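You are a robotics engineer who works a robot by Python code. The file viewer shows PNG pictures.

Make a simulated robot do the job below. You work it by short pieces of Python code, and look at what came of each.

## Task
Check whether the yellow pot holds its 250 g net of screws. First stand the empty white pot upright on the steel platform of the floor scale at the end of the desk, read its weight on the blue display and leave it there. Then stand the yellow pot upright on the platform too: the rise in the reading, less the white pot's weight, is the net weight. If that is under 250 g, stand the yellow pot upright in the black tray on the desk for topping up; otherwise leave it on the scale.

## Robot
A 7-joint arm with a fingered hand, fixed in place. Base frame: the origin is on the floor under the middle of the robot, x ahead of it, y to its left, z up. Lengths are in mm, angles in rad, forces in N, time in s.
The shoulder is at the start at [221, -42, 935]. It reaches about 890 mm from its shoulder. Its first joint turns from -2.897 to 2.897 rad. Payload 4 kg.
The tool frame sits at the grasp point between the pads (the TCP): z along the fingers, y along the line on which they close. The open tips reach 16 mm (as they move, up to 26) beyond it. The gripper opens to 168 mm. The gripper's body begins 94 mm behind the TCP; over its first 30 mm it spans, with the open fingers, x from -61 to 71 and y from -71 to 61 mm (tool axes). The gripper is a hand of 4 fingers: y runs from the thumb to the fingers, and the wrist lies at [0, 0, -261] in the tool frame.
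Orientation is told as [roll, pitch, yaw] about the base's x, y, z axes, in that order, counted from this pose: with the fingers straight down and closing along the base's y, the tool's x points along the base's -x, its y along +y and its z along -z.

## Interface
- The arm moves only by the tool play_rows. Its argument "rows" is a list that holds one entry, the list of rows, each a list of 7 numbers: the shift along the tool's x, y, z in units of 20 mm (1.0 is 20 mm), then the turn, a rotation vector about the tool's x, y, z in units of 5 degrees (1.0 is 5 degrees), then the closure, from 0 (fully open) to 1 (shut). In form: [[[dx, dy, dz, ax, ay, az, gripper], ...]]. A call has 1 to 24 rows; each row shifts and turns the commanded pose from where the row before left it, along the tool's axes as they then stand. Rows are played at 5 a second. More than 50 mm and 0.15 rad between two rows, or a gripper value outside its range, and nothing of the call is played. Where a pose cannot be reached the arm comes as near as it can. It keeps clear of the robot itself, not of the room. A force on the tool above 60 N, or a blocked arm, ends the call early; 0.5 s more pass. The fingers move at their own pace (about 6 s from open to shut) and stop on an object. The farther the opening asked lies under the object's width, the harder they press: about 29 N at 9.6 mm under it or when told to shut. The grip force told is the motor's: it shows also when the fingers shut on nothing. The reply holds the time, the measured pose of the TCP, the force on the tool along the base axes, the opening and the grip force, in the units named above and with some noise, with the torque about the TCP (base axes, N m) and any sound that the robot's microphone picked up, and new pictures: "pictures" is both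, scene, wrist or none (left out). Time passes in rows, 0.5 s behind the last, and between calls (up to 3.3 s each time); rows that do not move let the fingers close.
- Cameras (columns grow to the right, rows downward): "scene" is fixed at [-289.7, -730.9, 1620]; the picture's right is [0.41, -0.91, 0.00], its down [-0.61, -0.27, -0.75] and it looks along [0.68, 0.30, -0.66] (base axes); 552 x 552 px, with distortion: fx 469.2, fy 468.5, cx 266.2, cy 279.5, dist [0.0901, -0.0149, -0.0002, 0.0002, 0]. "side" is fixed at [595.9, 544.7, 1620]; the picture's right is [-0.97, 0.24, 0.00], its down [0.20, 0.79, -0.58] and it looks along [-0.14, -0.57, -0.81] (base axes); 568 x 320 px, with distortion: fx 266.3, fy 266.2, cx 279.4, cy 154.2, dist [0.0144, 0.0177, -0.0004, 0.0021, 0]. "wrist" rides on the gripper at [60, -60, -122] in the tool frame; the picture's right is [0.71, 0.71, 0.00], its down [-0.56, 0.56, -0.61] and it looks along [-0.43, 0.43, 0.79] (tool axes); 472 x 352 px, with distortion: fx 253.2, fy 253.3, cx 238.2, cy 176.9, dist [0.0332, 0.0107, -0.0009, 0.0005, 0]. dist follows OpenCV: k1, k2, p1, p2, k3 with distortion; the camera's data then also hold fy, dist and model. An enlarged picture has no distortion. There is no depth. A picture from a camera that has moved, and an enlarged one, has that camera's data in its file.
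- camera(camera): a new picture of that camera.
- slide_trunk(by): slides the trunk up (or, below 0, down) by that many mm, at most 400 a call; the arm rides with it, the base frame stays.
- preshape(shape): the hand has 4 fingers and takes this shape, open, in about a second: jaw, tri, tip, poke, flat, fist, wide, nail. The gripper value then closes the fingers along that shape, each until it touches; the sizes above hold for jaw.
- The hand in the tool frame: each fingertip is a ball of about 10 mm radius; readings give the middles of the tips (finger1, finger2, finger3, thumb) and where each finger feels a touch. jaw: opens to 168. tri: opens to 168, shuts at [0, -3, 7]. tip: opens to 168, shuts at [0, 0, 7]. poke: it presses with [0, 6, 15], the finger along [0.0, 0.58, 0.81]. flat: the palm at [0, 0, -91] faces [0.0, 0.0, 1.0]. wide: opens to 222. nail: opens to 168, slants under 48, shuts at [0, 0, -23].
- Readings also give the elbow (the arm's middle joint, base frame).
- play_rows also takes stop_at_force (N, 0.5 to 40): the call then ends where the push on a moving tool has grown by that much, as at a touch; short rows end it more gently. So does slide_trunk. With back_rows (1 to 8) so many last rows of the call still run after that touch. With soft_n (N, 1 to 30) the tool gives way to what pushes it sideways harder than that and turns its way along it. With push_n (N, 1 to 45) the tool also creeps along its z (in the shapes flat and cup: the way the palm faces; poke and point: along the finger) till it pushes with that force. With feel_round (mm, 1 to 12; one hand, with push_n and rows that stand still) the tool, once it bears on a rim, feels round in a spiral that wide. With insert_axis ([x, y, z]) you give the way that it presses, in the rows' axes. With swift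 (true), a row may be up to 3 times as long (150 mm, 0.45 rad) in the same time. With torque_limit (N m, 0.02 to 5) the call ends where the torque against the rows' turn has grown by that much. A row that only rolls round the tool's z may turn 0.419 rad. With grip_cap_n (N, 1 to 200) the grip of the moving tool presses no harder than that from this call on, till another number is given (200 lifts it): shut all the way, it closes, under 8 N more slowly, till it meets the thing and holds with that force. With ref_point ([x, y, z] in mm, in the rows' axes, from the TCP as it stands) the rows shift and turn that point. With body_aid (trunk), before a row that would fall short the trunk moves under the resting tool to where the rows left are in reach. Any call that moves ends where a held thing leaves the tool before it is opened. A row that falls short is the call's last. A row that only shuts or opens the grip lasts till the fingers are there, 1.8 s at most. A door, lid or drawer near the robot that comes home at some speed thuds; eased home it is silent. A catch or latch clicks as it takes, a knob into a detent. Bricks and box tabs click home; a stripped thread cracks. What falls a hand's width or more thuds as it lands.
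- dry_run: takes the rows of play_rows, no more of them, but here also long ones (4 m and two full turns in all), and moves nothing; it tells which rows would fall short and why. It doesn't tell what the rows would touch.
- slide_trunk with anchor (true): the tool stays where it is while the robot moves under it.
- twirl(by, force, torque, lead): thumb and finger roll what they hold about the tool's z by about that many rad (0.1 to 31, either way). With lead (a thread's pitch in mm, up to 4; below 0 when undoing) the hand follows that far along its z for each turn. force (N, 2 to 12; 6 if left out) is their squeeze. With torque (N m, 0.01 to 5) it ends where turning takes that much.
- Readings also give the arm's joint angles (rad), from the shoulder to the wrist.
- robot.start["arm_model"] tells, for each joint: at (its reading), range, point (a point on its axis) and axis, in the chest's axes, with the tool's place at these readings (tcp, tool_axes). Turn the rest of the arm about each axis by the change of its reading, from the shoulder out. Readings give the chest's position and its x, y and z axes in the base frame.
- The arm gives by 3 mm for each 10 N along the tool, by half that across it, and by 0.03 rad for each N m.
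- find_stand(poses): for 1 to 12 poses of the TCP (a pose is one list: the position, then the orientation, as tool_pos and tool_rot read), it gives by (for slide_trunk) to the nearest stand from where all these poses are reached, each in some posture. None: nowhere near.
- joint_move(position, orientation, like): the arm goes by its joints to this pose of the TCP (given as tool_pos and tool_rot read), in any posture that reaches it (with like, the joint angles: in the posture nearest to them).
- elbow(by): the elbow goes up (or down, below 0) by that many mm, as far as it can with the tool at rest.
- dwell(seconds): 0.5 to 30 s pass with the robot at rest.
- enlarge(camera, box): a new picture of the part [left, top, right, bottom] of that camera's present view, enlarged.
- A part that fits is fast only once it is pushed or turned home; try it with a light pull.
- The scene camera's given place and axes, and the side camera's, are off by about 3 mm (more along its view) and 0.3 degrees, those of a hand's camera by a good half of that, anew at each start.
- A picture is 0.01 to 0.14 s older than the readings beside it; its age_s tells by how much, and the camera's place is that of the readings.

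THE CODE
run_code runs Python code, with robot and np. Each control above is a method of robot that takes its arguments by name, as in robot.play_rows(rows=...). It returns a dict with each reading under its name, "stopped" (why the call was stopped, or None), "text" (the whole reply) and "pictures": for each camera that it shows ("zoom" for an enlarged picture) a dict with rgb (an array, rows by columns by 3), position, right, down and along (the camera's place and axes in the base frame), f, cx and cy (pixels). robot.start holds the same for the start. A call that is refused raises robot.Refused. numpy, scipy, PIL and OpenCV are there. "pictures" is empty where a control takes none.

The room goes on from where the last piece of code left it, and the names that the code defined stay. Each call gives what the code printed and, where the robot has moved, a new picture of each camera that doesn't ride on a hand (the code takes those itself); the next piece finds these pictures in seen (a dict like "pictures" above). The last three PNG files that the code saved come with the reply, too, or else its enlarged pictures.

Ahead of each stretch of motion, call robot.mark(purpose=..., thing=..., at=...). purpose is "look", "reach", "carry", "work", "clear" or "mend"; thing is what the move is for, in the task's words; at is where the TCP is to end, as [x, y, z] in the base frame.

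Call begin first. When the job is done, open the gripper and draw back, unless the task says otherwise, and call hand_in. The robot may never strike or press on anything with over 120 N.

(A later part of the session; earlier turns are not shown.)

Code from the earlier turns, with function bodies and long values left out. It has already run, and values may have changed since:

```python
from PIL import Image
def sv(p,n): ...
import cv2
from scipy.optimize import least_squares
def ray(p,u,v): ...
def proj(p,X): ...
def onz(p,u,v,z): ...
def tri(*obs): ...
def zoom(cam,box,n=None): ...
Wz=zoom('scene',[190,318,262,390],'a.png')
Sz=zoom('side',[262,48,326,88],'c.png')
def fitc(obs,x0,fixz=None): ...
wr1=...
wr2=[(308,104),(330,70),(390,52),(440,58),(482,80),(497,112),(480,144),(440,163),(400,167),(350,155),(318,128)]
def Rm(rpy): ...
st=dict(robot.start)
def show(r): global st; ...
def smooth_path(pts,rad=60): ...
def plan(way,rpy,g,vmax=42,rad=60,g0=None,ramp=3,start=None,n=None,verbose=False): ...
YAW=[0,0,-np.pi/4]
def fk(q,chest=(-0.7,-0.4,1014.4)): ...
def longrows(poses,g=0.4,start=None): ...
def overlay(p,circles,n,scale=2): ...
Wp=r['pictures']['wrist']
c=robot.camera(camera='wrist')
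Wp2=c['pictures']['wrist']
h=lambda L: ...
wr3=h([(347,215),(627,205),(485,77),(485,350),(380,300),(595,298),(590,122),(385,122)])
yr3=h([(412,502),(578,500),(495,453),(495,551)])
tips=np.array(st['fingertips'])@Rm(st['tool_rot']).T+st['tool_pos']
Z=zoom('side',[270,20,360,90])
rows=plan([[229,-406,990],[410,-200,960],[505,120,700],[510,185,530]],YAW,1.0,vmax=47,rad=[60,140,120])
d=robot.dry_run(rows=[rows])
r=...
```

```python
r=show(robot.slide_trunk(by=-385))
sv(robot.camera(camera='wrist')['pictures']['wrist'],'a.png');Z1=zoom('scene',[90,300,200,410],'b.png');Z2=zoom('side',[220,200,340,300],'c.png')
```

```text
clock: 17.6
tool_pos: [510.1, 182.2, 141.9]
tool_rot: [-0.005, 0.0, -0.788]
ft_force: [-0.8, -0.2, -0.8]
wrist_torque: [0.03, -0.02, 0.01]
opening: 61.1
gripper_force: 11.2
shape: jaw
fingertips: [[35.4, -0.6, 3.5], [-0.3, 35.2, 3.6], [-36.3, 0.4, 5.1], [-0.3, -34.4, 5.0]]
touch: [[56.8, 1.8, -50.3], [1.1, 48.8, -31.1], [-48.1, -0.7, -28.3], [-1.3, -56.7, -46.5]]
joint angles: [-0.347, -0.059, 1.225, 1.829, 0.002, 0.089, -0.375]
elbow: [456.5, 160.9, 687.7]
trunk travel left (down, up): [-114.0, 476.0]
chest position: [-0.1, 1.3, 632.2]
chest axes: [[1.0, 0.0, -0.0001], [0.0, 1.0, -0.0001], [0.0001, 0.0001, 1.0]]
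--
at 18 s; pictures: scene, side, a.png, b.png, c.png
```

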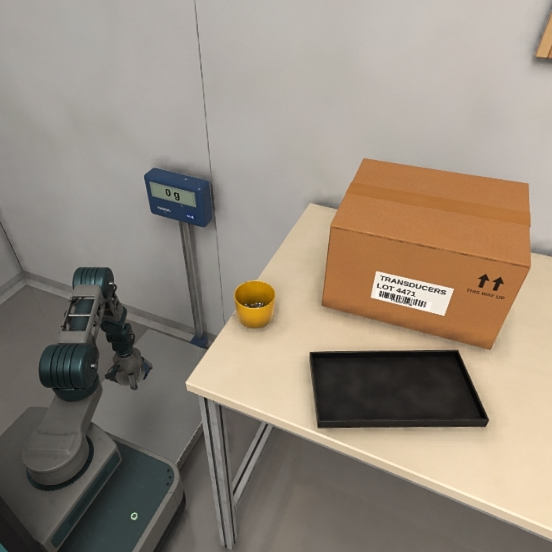

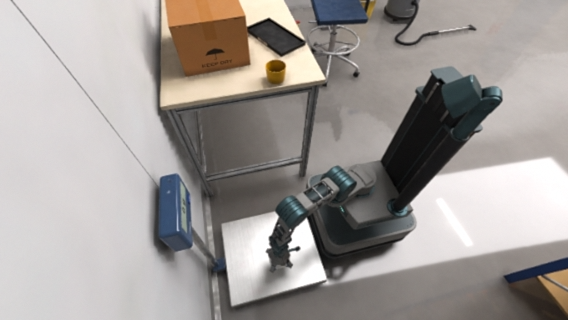

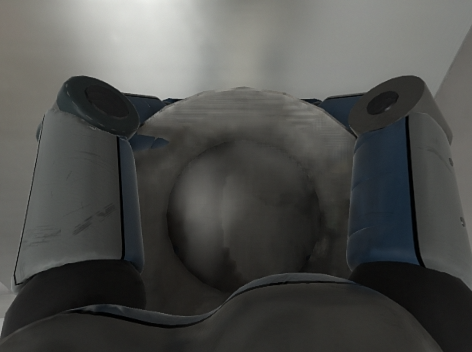

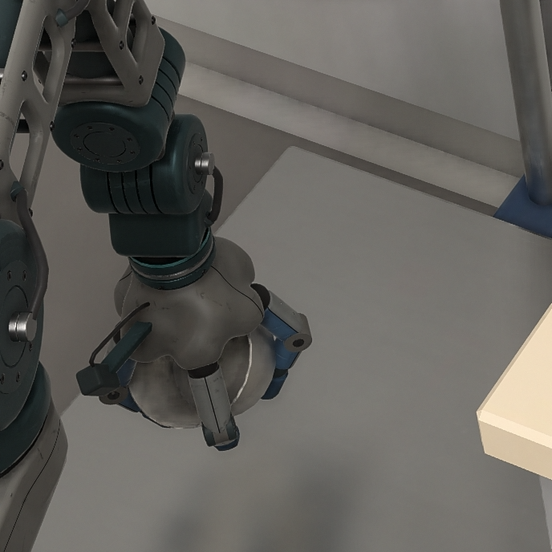

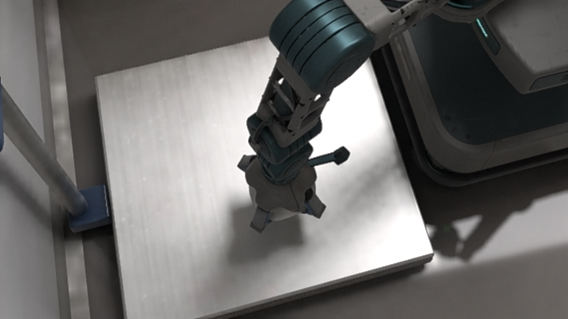

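```python
Wp=robot.camera(camera='wrist')['pictures']['wrist']
def bright(p,n,scale=2,gam=0.6):
    im=(255*(np.asarray(p['rgb'])/255.)**gam).astype(np.uint8)
    Image.fromarray(cv2.resize(im,None,fx=scale,fy=scale,interpolation=cv2.INTER_CUBIC)).save(n)
bright(Wp,'a.png')
Z1=zoom('scene',[100,340,160,400]);bright(Z1,'b.png',1.6)
Z2=zoom('side',[258,240,308,276]);bright(Z2,'c.png',2)
```

```text
at 18 s; pictures: a.png, b.png, c.png
```

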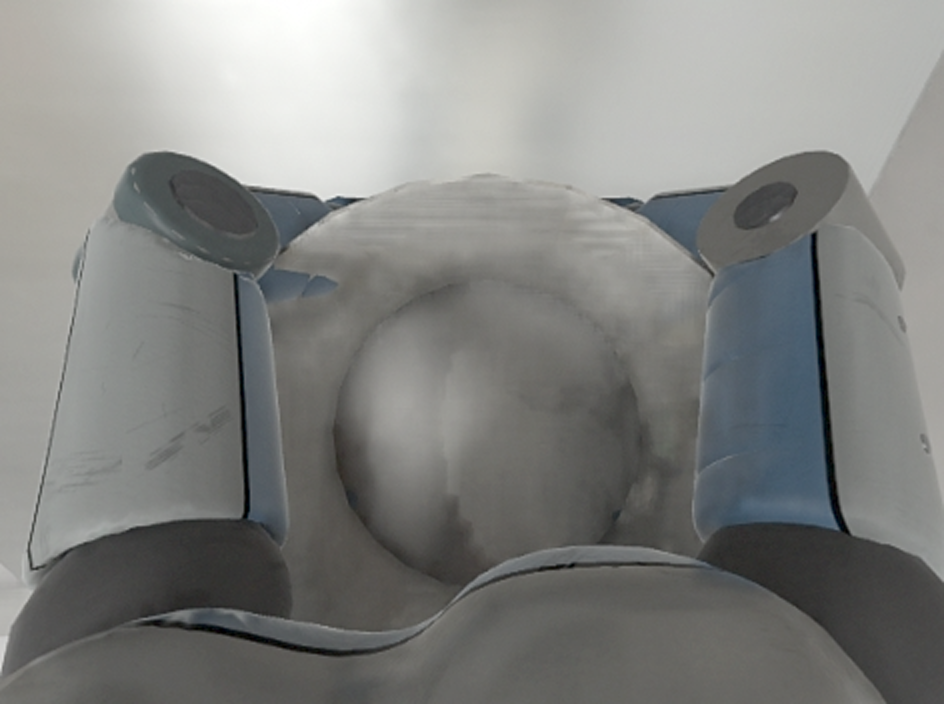

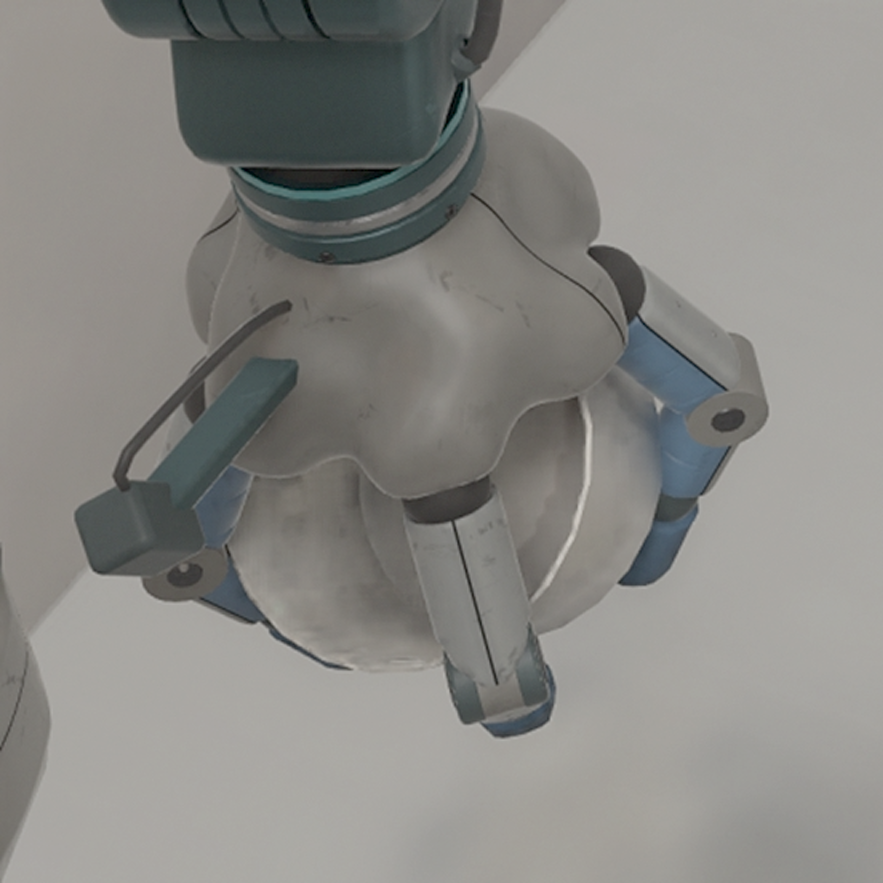

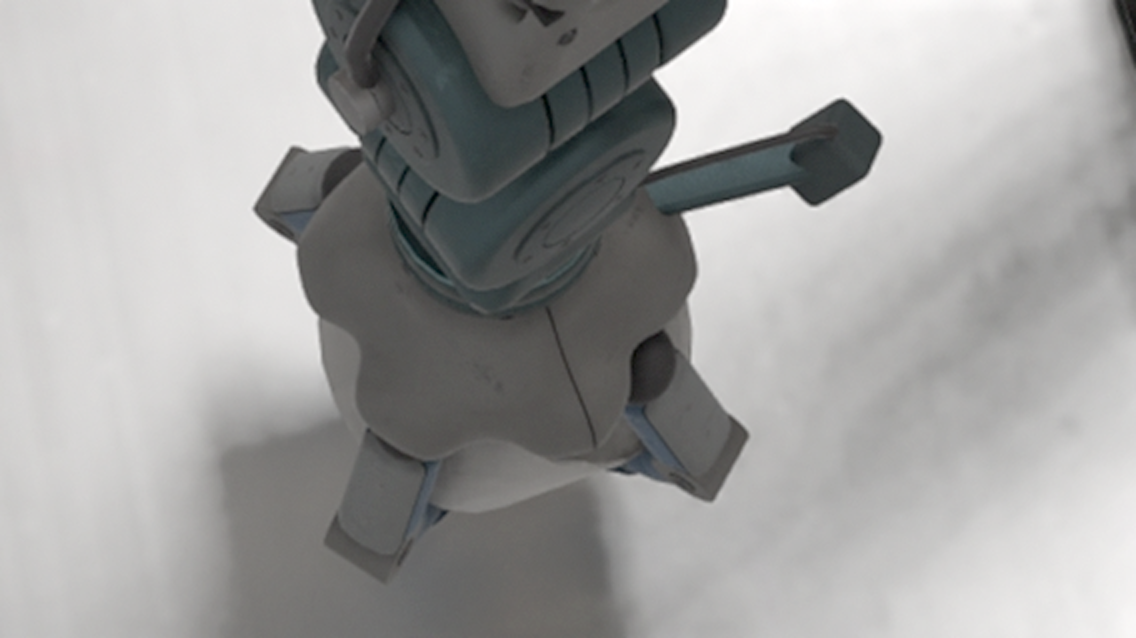

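```python
def circ(C,a,hh,rr,n=180):
    a=a/np.linalg.norm(a);u=np.cross(a,[0,1,0.01]);u/=np.linalg.norm(u);v=np.cross(a,u);t=np.linspace(0,2*np.pi,n,endpoint=False)
    return C+a*hh+rr*(np.outer(np.cos(t),u)+np.outer(np.sin(t),v))
sc_=lambda L,s:[((u+.5)/s-.5,(v+.5)/s-.5) for u,v in L]
def fitpot(obs,x0):
    def res(q):
        a=np.array([q[3],q[4],1.]);o=[]
        for p,pts,hh,rr in obs:
            X=circ(q[:3],a,hh,rr,1440)
            for u,v in pts:
                oo,d=ray(p,u,v);o.append(np.linalg.norm(np.cross(X-oo,d),axis=1).min())
        return o
    r=least_squares(res,x0,x_scale=[1,1,1,.02,.02],diff_step=None);a=np.r_[r.x[3:],1];return r.x[:3],a/np.linalg.norm(a),np.round(r.fun,1)
obs=[(Wp,sc_([(334,425),(640,430),(480,279),(380,315),(595,320),(352,500),(402,560),(615,520)],2),2.5,42),
(Wp,sc_([(490,175),(400,186),(320,222),(290,250),(570,188),(650,225),(705,270)],2),59,53),
(Z1,sc_([(582,400),(590,450),(580,520),(555,575),(533,600),(420,668),(380,670),(330,662),(270,620),(235,570)],1.6),59,52.5),
(Z1,sc_([(360,490),(370,550),(400,590)],1.6),2.5,42),
(Z2,sc_([(320,320),(325,380),(355,440)],2),0,43.5)]
C,a,e=fitpot(obs,[530,182,160,-1,0]);print(C,a,np.degrees(np.arccos(a[2])),e)
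Rt=Rm(st['tool_rot']);Ct=Rt.T@(C-st['tool_pos']);at_=Rt.T@a;print('rel',C-st['tool_pos'],Ct,at_)
def ov3(p,Xs,n,scale=2,gam=.7):
    im=cv2.resize((255*(np.asarray(p['rgb'])/255.)**gam).astype(np.uint8),None,fx=scale,fy=scale,interpolation=cv2.INTER_CUBIC)
    for X in Xs:
        for u,v in proj(p,X):
            if abs(u)<5000 and abs(v)<5000: cv2.circle(im,(int((u+.5)*scale),int((v+.5)*scale)),1,(255,0,0),-1)
    Image.fromarray(im).save(n)
Xs=[circ(C,a,0,43.5,60),circ(C,a,59,53,60)]
ov3(Wp,Xs,'a.png');ov3(Z1,Xs,'b.png',1.6);ov3(Z2,Xs,'c.png',2)
for nm in ('fingertips','touch'):
  for t in st[nm]:
    v=np.array(t)-Ct;hh=v@at_;print(nm,(Rt@t).round(0),'h',hh.round(1),'r',np.linalg.norm(v-hh*at_).round(1))
```

```text
[529.4513808  183.76342813 161.99729502] [-0.63164826 -0.07535381  0.77158427] 39.5036315788454 [1.1 0.8 0.5 2.1 1.5 0.8 1.3 1.2 2.3 2.7 3.  3.9 1.8 1.1 0.7 1.6 0.4 0.5
 1.1 0.7 1.7 1.5 1.8 0.3 0.8 1.8 1.4 2.4 3.5 1.1 0.1]
rel [19.3513808   1.56342813 20.09729502] [-12.53946086  14.72100765 -20.17115189] [ 0.39205752 -0.50479937 -0.76906989]
fingertips [-25.  25.  -3.] h 8.3 r 55.0
fingertips [25. 25. -4.] h -23.8 r 23.8
fingertips [ 26. -25.  -5.] h -21.5 r 30.7
fingertips [-24. -24.  -5.] h 10.2 r 55.6
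touch [-39.  42.  50.] h 56.9 r 51.5
touch [34. 35. 31.] h -3.5 r 38.1
touch [ 34. -34.  28.] h 0.1 r 39.6
touch [-39. -41.  47.] h 60.7 r 47.3
at 18 s; pictures: a.png, b.png, c.png
```

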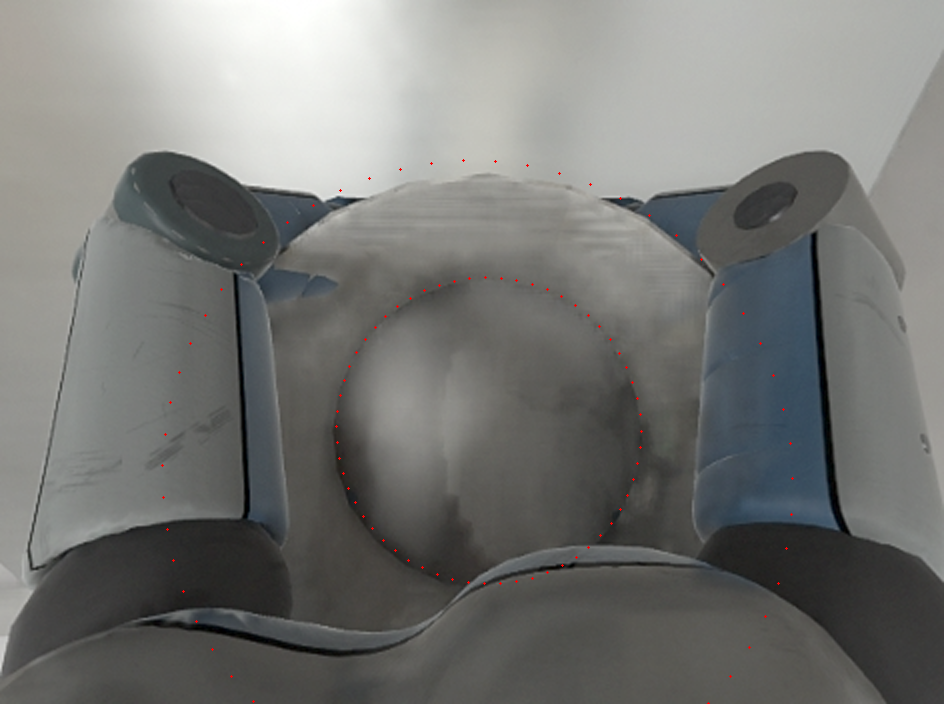

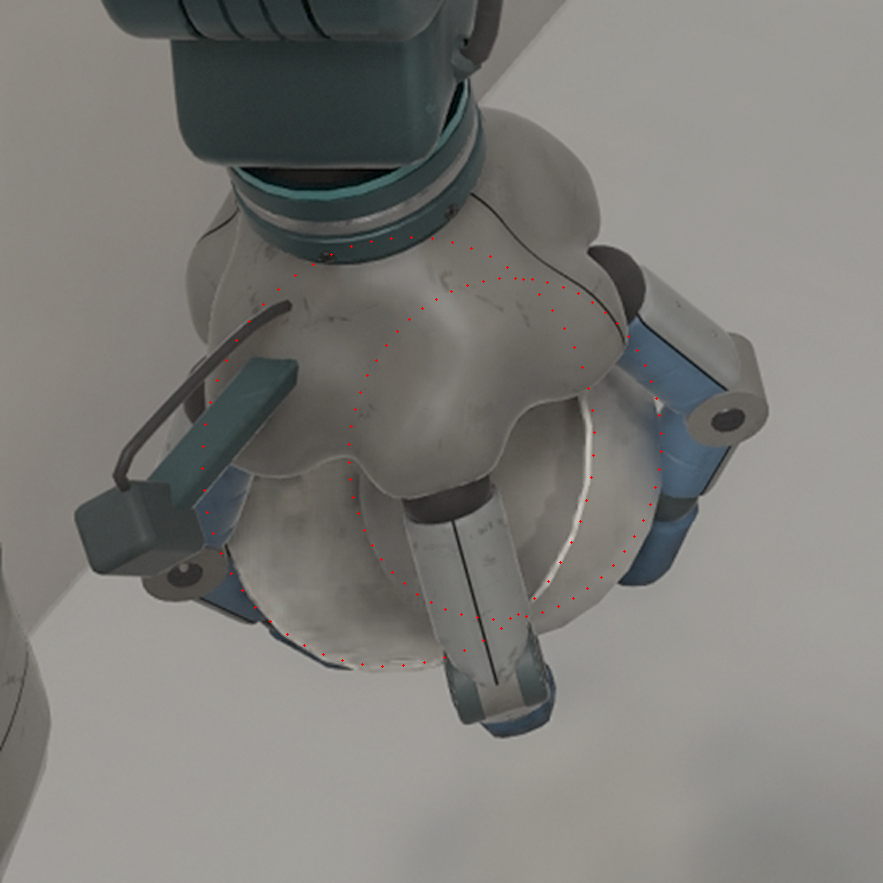

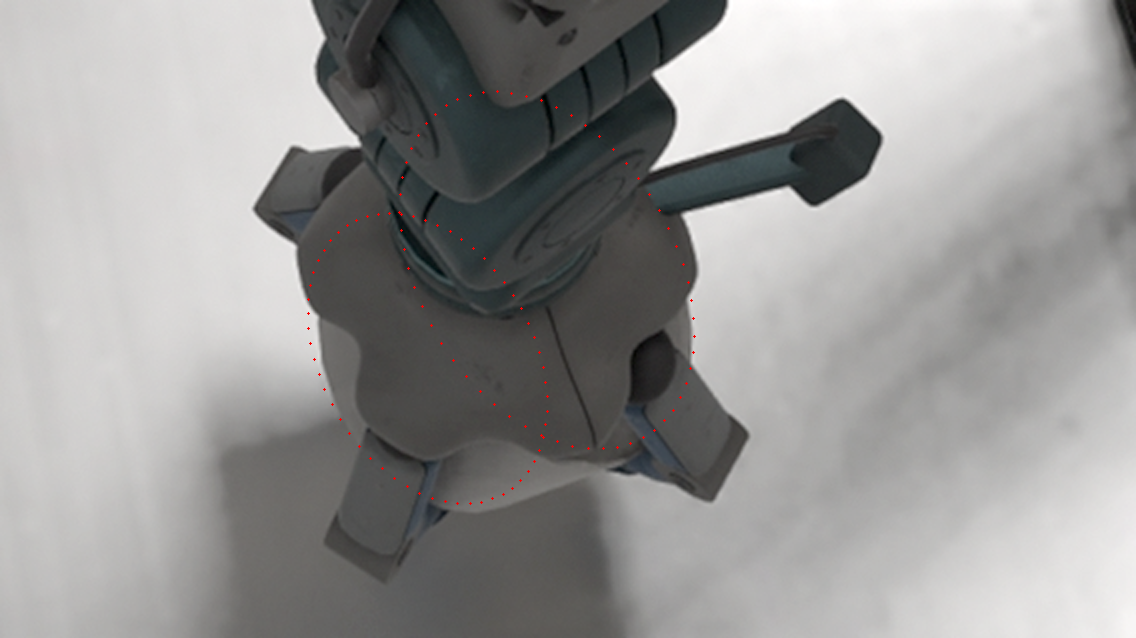

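```python
robot.mark(purpose='carry',thing='white pot',at=[510,182,88])
gh=1.0
rows=[[0,0,d/20,0,0,0,gh] for d in [12,14,12,6,2]+[1.5]*14]
r=show(robot.play_rows(rows=[rows],stop_at_force=2.5,pictures='wrist'))
bright(r['pictures']['wrist'],'a.png');bright(zoom('scene',[100,345,175,420]),'b.png',1.3);zoom('scene',[135,160,220,235],'c.png');
```

```text
clock: 20.4
tool_pos: [508.3, 182.1, 96.6]
tool_rot: [-0.005, 0.0, -0.788]
ft_force: [0.0, 0.2, -0.2]
wrist_torque: [-0.03, 0.05, 0.01]
opening: 61.1
gripper_force: 10.8
shape: jaw
fingertips: [[35.4, -0.6, 3.5], [-0.2, 34.1, 4.3], [-36.3, 0.4, 5.1], [0.8, -36.4, 4.5]]
touch: [[56.5, 1.9, -50.3], [0.9, 48.7, -31.9], [-47.5, -1.3, -28.9], [-2.5, -57.2, -47.4]]
joint angles: [-0.349, -0.059, 1.4, 1.676, 0.002, 0.07, -0.374]
elbow: [458.7, 160.8, 637.8]
joints allow a turn about the tool's z of: [3.665, -2.793]
trunk travel left (down, up): [-115.0, 475.0]
chest position: [-0.1, 1.3, 632.2]
chest axes: [[1.0, 0.0, 0.0], [0.0, 1.0, -0.0001], [0.0, 0.0001, 1.0]]
stopped in row 7: the force on the tool changed by as much as was asked; the commanded pose now lies on the row's line, as far along as the tool got
--
at 20 s; pictures: scene, side, a.png, b.png, c.png
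```

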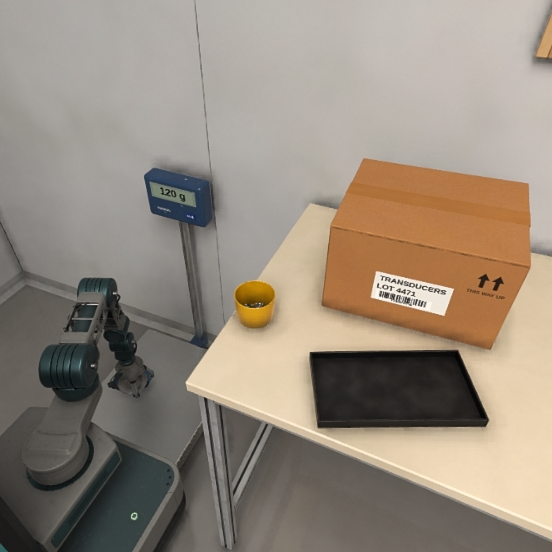

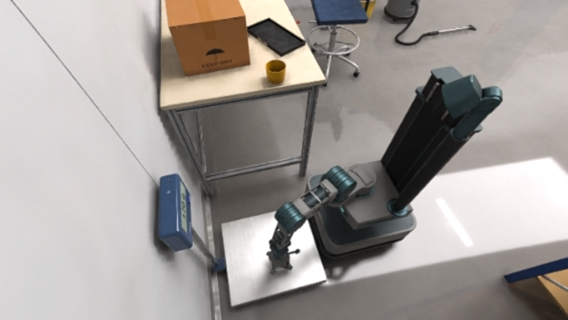

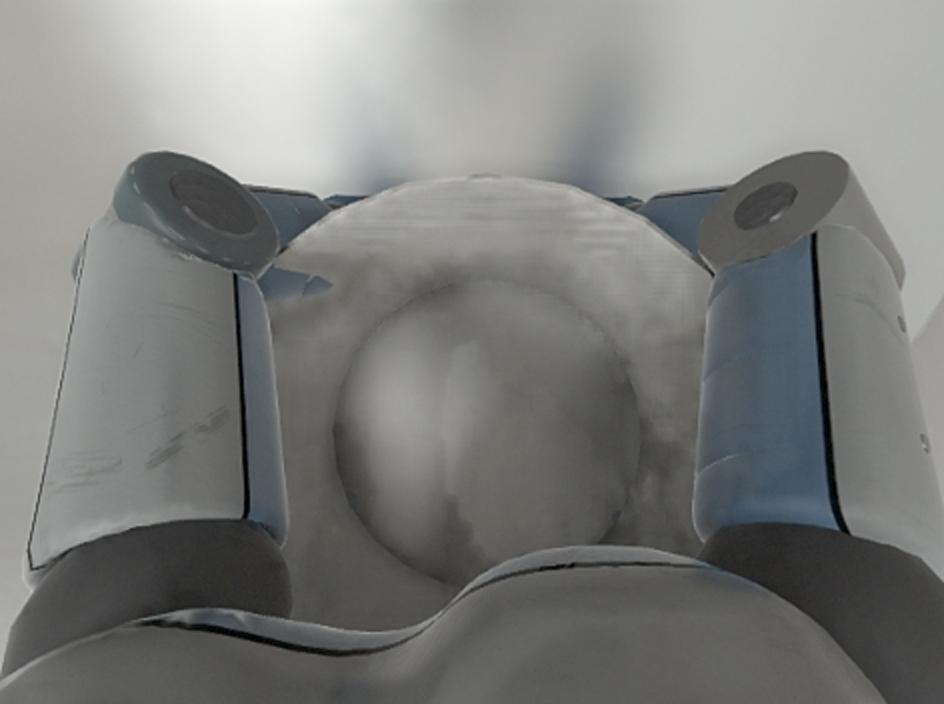

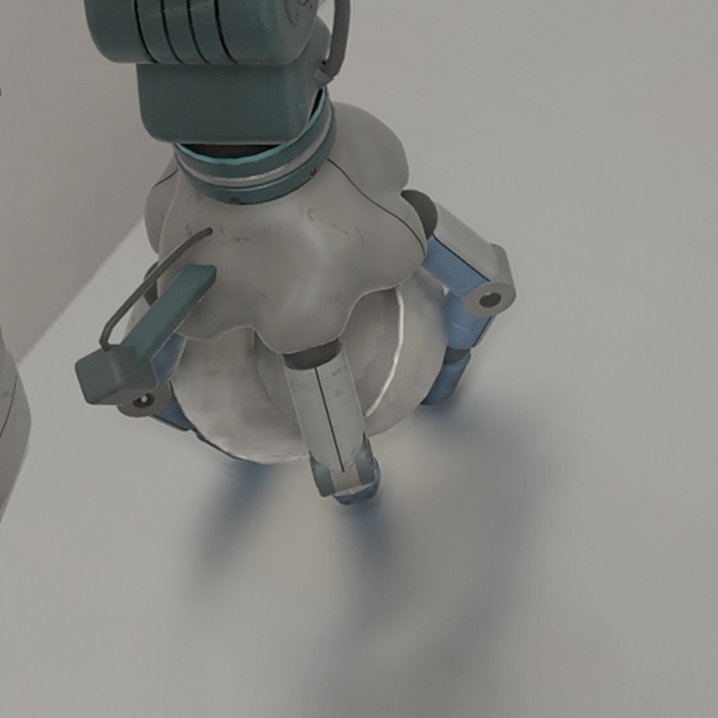

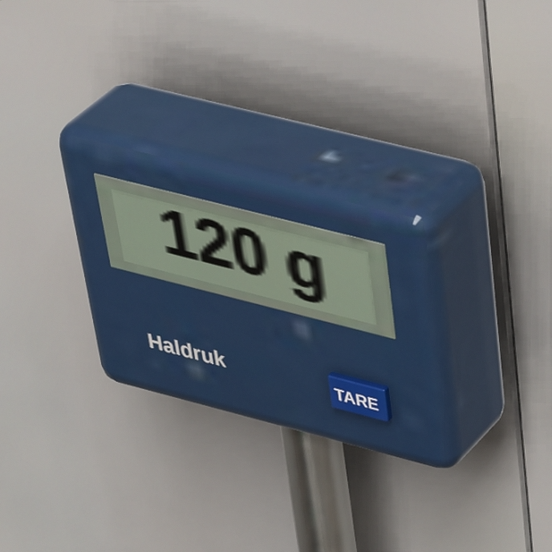

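```python
robot.mark(purpose='mend',thing='white pot',at=[508,182,99.5])
gs=np.linspace(0.62,0.40,11)
rows=[[0,0,(-1.0/20 if i<3 else 0),0,0,0,float(g)] for i,g in enumerate(gs)]
r=show(robot.play_rows(rows=[rows],pictures='wrist'))
bright(r['pictures']['wrist'],'a.png');bright(zoom('scene',[100,345,175,420]),'b.png',1.3);bright(zoom('side',[255,240,311,280]),'c.png',2)
```

```text
clock: 24.2
tool_pos: [508.6, 182.7, 98.2]
tool_rot: [-0.005, 0.0, -0.788]
ft_force: [0.0, -0.3, 0.1]
mean force: [0.05, 0.02, -0.14]
wrist_torque: [0.0, -0.01, -0.02]
opening: 99.6
gripper_force: 0.1
shape: jaw
fingertips: [[58.7, 0.4, 6.0], [-0.3, 58.8, 7.3], [-58.1, 0.1, 5.1], [0.1, -59.9, 6.1]]
joint angles: [-0.347, -0.059, 1.388, 1.689, 0.002, 0.068, -0.374]
elbow: [458.8, 159.8, 641.6]
joints allow a turn about the tool's z of: [3.665, -2.793]
trunk travel left (down, up): [-115.0, 475.0]
chest position: [-0.1, 1.3, 632.2]
chest axes: [[1.0, 0.0, -0.0001], [0.0, 1.0, -0.0001], [0.0001, 0.0001, 1.0]]
--
at 24 s; pictures: scene, side, a.png, b.png, c.png
```

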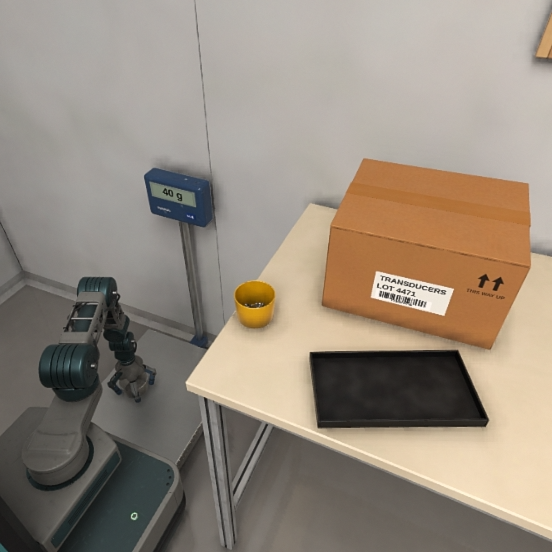

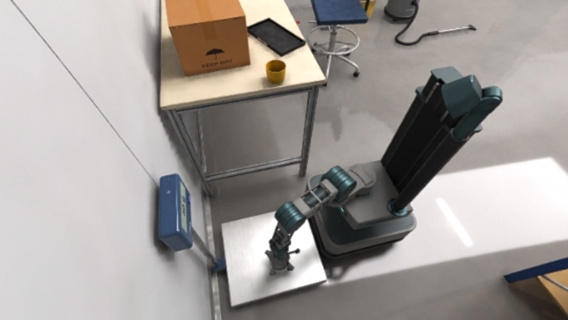

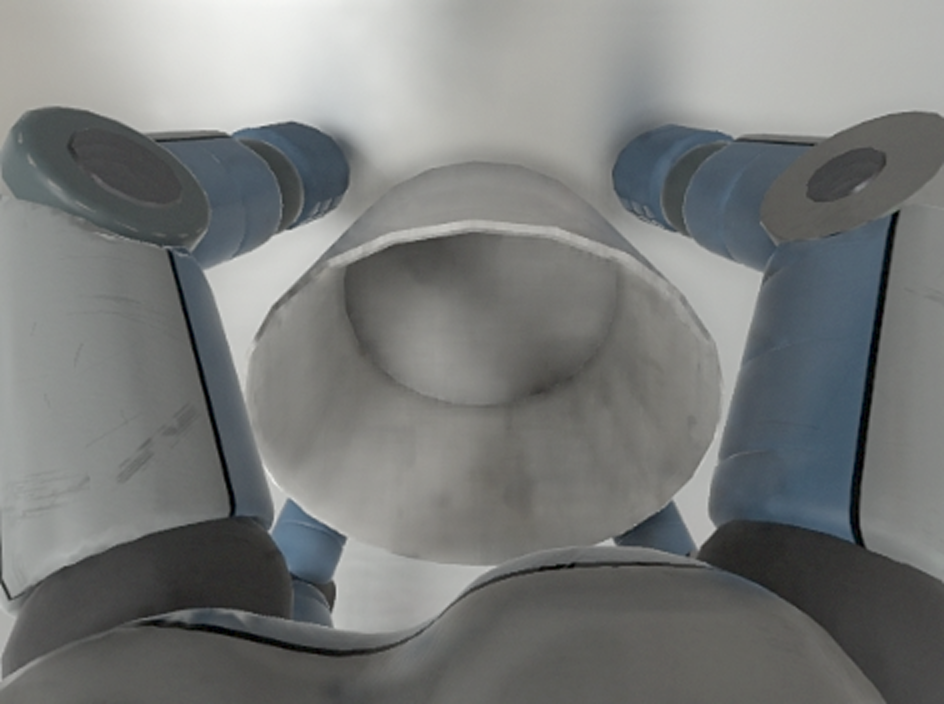

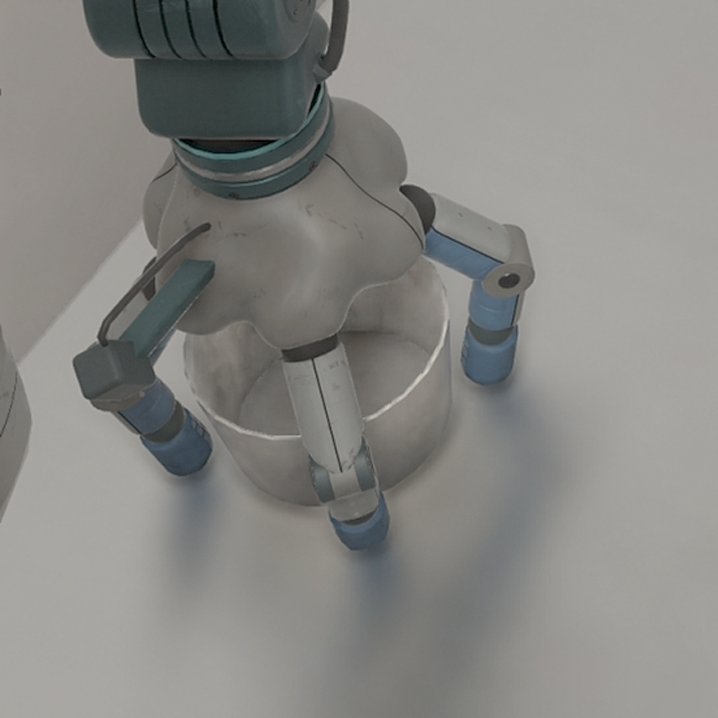

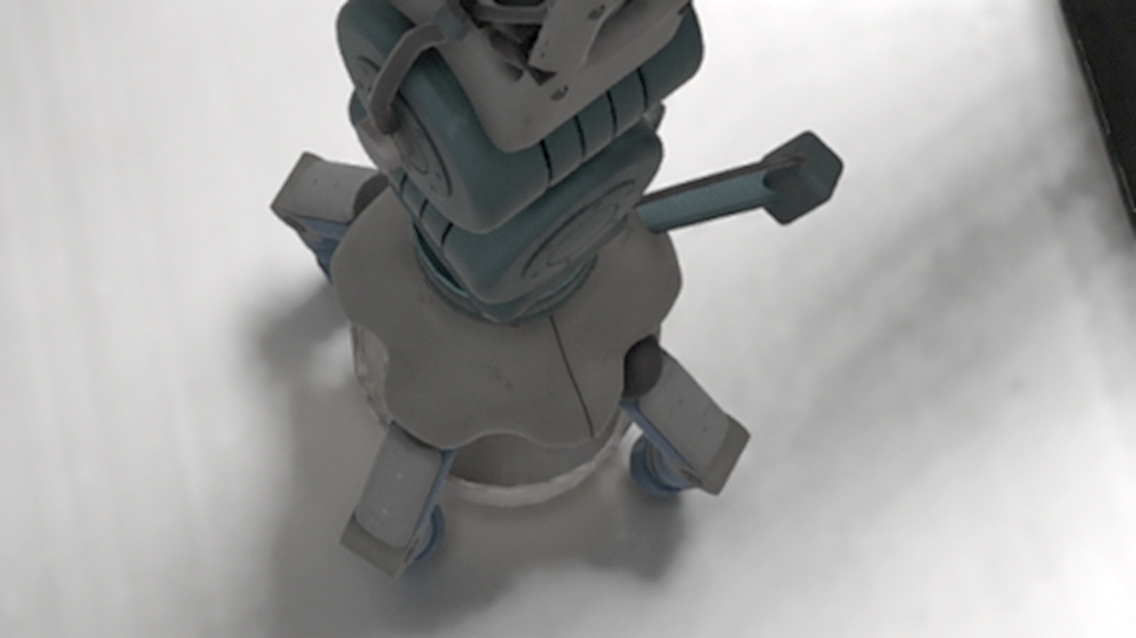

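```python
Wp=r['pictures']['wrist']
print(fitc([(Wp,sc_([(247,380),(722,385),(480,221),(480,566),(330,262),(630,255),(300,500),(665,505)],2))],[513,182,53],139))
robot.mark(purpose='clear',thing='white pot',at=[511,183,190])
rows=[[0,0,-1/20,0,0,0,.33],[0,0,-2/20,0,0,0,.28],[0,0,-2/20,0,0,0,.24],[0,0,-3/20,0,0,0,.20],[0,0,-3/20,0,0,0,.18],[0,0,-5/20,0,0,0,.18]]
rows+=[[0,0,-d/20,0,0,0,.18] for d in (10,18,24,24)]
r=show(robot.play_rows(rows=[rows],pictures='wrist'))
Wp=r['pictures']['wrist'];bright(Wp,'a.png',2,.8);Z1=zoom('scene',[90,335,175,420],'b.png');zoom('scene',[135,160,220,235],'c.png');
```

```text
(array([511.8, 184.5,  52.7]), np.float64(0.57))
clock: 27.1
tool_pos: [506.6, 181.3, 190.7]
tool_rot: [-0.003, -0.002, -0.788]
ft_force: [0.4, 0.3, 0.3]
wrist_torque: [-0.01, 0.03, -0.01]
opening: 136.9
gripper_force: 0.1
shape: jaw
fingertips: [[77.1, 0.1, 7.0], [0.2, 78.4, 7.1], [-77.5, 0.2, 7.2], [-0.8, -79.2, 5.8]]
joint angles: [-0.34, -0.072, 1.047, 1.967, 0.002, 0.127, -0.37]
elbow: [438.8, 153.1, 730.1]
joints allow a turn about the tool's z of: [3.665, -2.793]
trunk travel left (down, up): [-115.0, 475.0]
chest position: [-0.1, 1.3, 632.2]
chest axes: [[1.0, 0.0, -0.0001], [0.0, 1.0, -0.0001], [0.0001, 0.0001, 1.0]]
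--
at 27 s; pictures: scene, side, a.png, b.png, c.png
```

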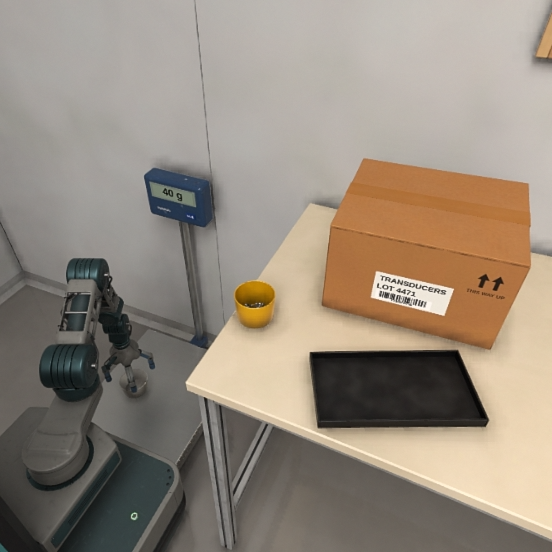

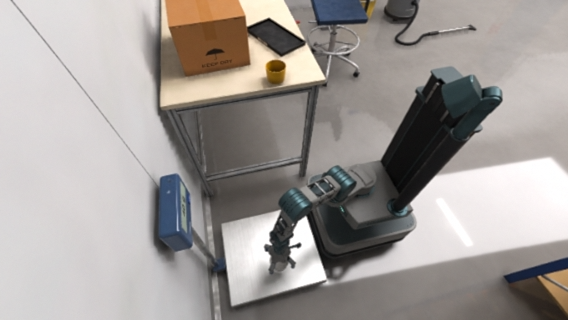

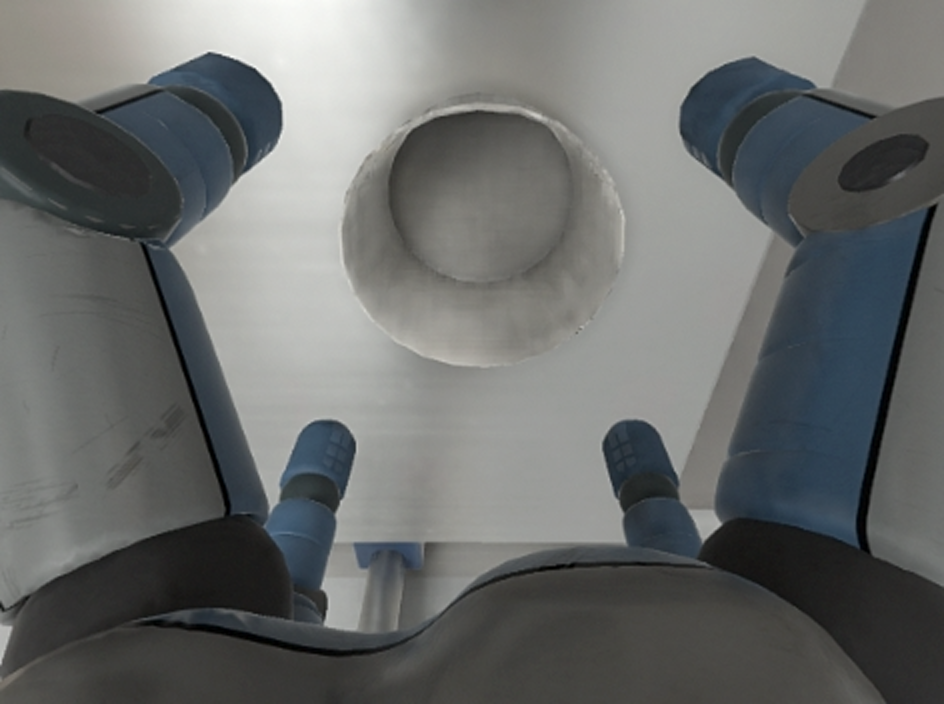

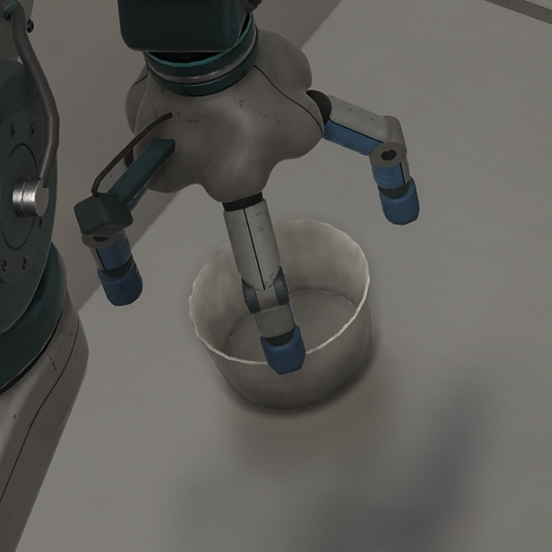

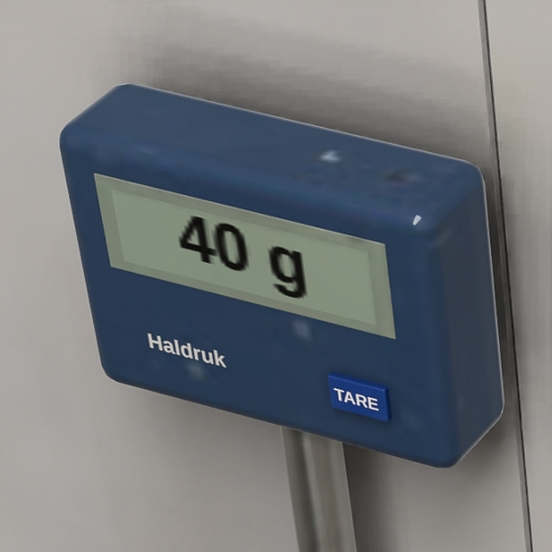

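```python
print(fitc([(Wp,sc_([(341,235),(625,230),(480,103),(485,367),(380,320),(590,322),(580,142),(385,143)],2))],[513,182,53],139))
robot.mark(purpose='reach',thing='yellow pot',at=[381,-402,902])
r=show(robot.slide_trunk(by=400))
rows=plan([[480,20,860],[420,-240,1015],[381,-402,1010],[381,-402,970]],YAW,0.22,g0=0.18,vmax=47,rad=[150,100,50])
print(len(rows)); d=robot.dry_run(rows=[rows]); print(d['text'])
if len(rows)<=24 and d['text'].startswith('every'):
    r=show(robot.play_rows(rows=[rows],pictures='wrist')); Wp=r['pictures']['wrist']
    overlay(Wp,[(381,-402,45.5,915.3)],'a.png'); zoom('scene',[190,220,320,350],'b.png')
```

```text
(array([509.3, 184.1,  51.9]), np.float64(0.7))
clock: 32.5
tool_pos: [507.4, 181.5, 588.3]
tool_rot: [-0.005, 0.0, -0.788]
ft_force: [-0.7, 1.0, 0.2]
wrist_torque: [0.01, -0.04, 0.02]
opening: 136.9
gripper_force: 0.0
shape: jaw
fingertips: [[77.1, 0.1, 7.0], [0.2, 78.4, 7.1], [-77.5, 0.2, 7.2], [-0.8, -79.2, 5.8]]
joint angles: [-0.337, -0.077, 1.049, 1.965, 0.002, 0.131, -0.368]
elbow: [443.9, 154.8, 1128.7]
trunk travel left (down, up): [-515.0, 75.0]
chest position: [-0.4, 0.7, 1030.7]
chest axes: [[1.0, 0.0, -0.0001], [0.0, 1.0, -0.0002], [0.0001, 0.0002, 1.0]]
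--
20
every row is in reach
fingertips at the last pose, as now bent (base frame): [[326.0, -347.0, 965.0], [436.0, -347.0, 965.0], [436.0, -458.0, 965.0], [325.0, -458.0, 966.0]]
clock: 36.8
tool_pos: [382.0, -403.9, 970.9]
tool_rot: [0.005, 0.001, -0.786]
ft_force: [0.4, -0.1, 0.1]
wrist_torque: [0.0, 0.02, 0.01]
opening: 130.8
gripper_force: 0.1
shape: jaw
fingertips: [[75.8, 0.3, 6.8], [0.5, 75.9, 7.6], [-75.9, 0.2, 6.8], [-0.4, -75.2, 6.7]]
joint angles: [0.833, 0.099, 0.122, 1.766, -0.009, 1.253, -1.709]
elbow: [211.0, -176.5, 1284.6]
joints allow a turn about the tool's z of: [4.887, -1.396]
trunk travel left (down, up): [-515.0, 75.0]
chest position: [0.9, 1.2, 1030.8]
chest axes: [[1.0, 0.0, -0.0001], [0.0, 1.0, 0.0001], [0.0001, -0.0001, 1.0]]
--
at 37 s; pictures: scene, side, a.png, b.png
```

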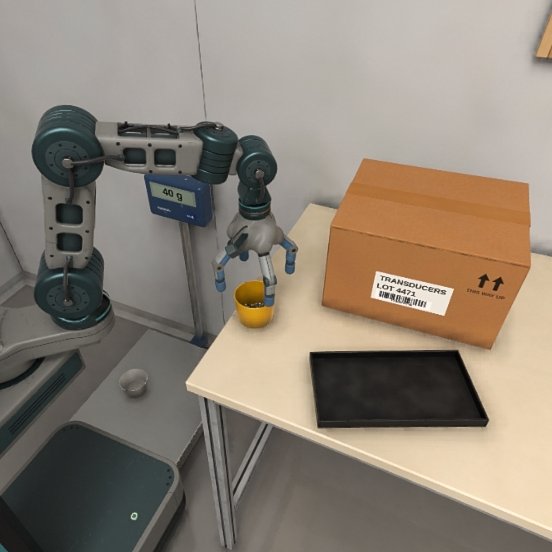

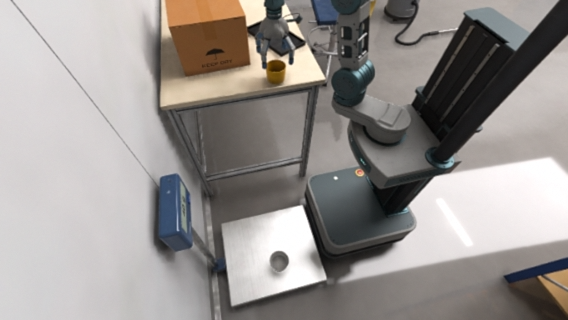

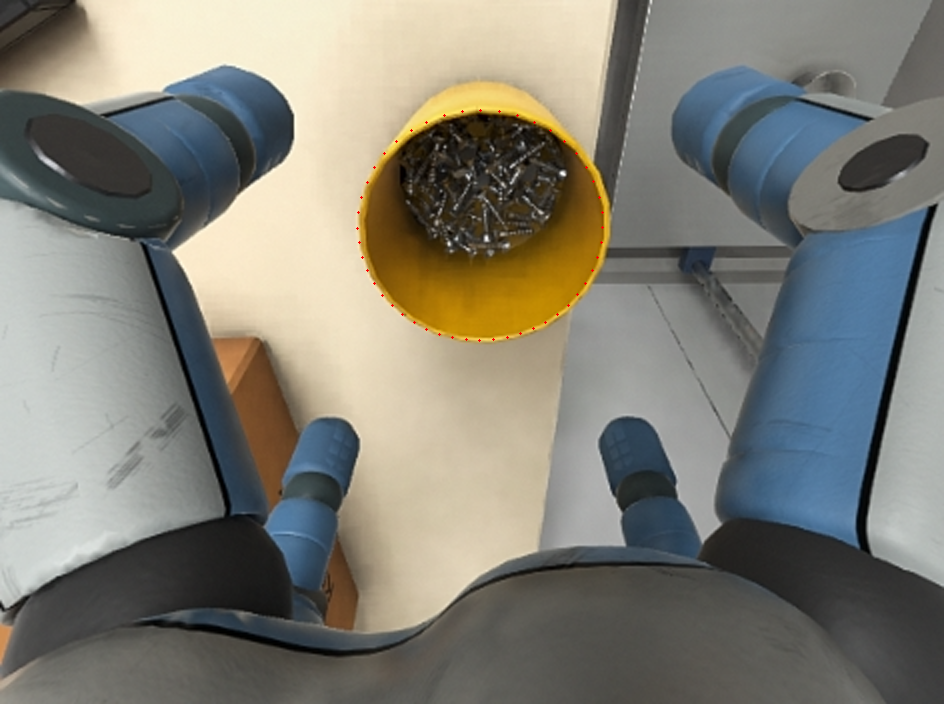

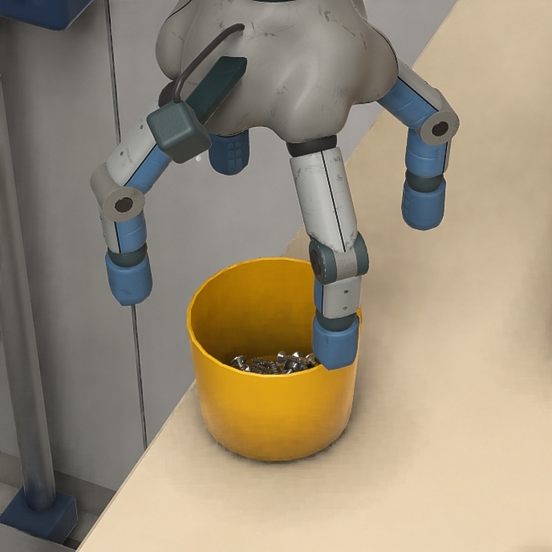

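```python
robot.mark(purpose='reach',thing='yellow pot',at=[381.3,-401.2,898])
rows=plan([[381.5,-401.4,898]],YAW,0.36,g0=0.22,vmax=20,ramp=2,start=([381.3,-402.8,970.6],[0.002,0,-0.786]))
gy=0.545
rows+=[[0,0,0,0,0,0,gy]]*3
r=show(robot.play_rows(rows=[rows],grip_cap_n=15,pictures='wrist'))
bright(r['pictures']['wrist'],'a.png',2,.9);zoom('scene',[195,235,315,355],'b.png');zoom('side',[240,30,320,95],'c.png');
```

```text
clock: 39.8
tool_pos: [381.8, -400.8, 898.1]
tool_rot: [0.005, 0.001, -0.787]
ft_force: [0.5, 0.3, 0.2]
mean force: [0.31, -0.2, -0.21]
wrist_torque: [0.04, 0.01, 0.03]
opening: 80.7
gripper_force: 12.5
shape: jaw
fingertips: [[49.7, -0.3, 5.8], [0.4, 48.6, 6.1], [-48.3, -0.1, 5.6], [0.2, -48.9, 6.1]]
touch: [[43.6, 0.7, 6.4], [-0.8, 42.7, 6.5], [-42.1, -1.3, 6.1], [-0.2, -42.1, 5.2]]
joint angles: [0.827, 0.103, 0.201, 1.93, -0.003, 1.011, -1.71]
elbow: [224.7, -192.0, 1278.5]
joints allow a turn about the tool's z of: [4.887, -1.396]
trunk travel left (down, up): [-515.0, 75.0]
chest position: [1.0, 1.2, 1030.8]
chest axes: [[1.0, 0.0, -0.0001], [0.0, 1.0, 0.0001], [0.0001, -0.0001, 1.0]]
--
at 40 s; pictures: scene, side, a.png, b.png, c.png
```

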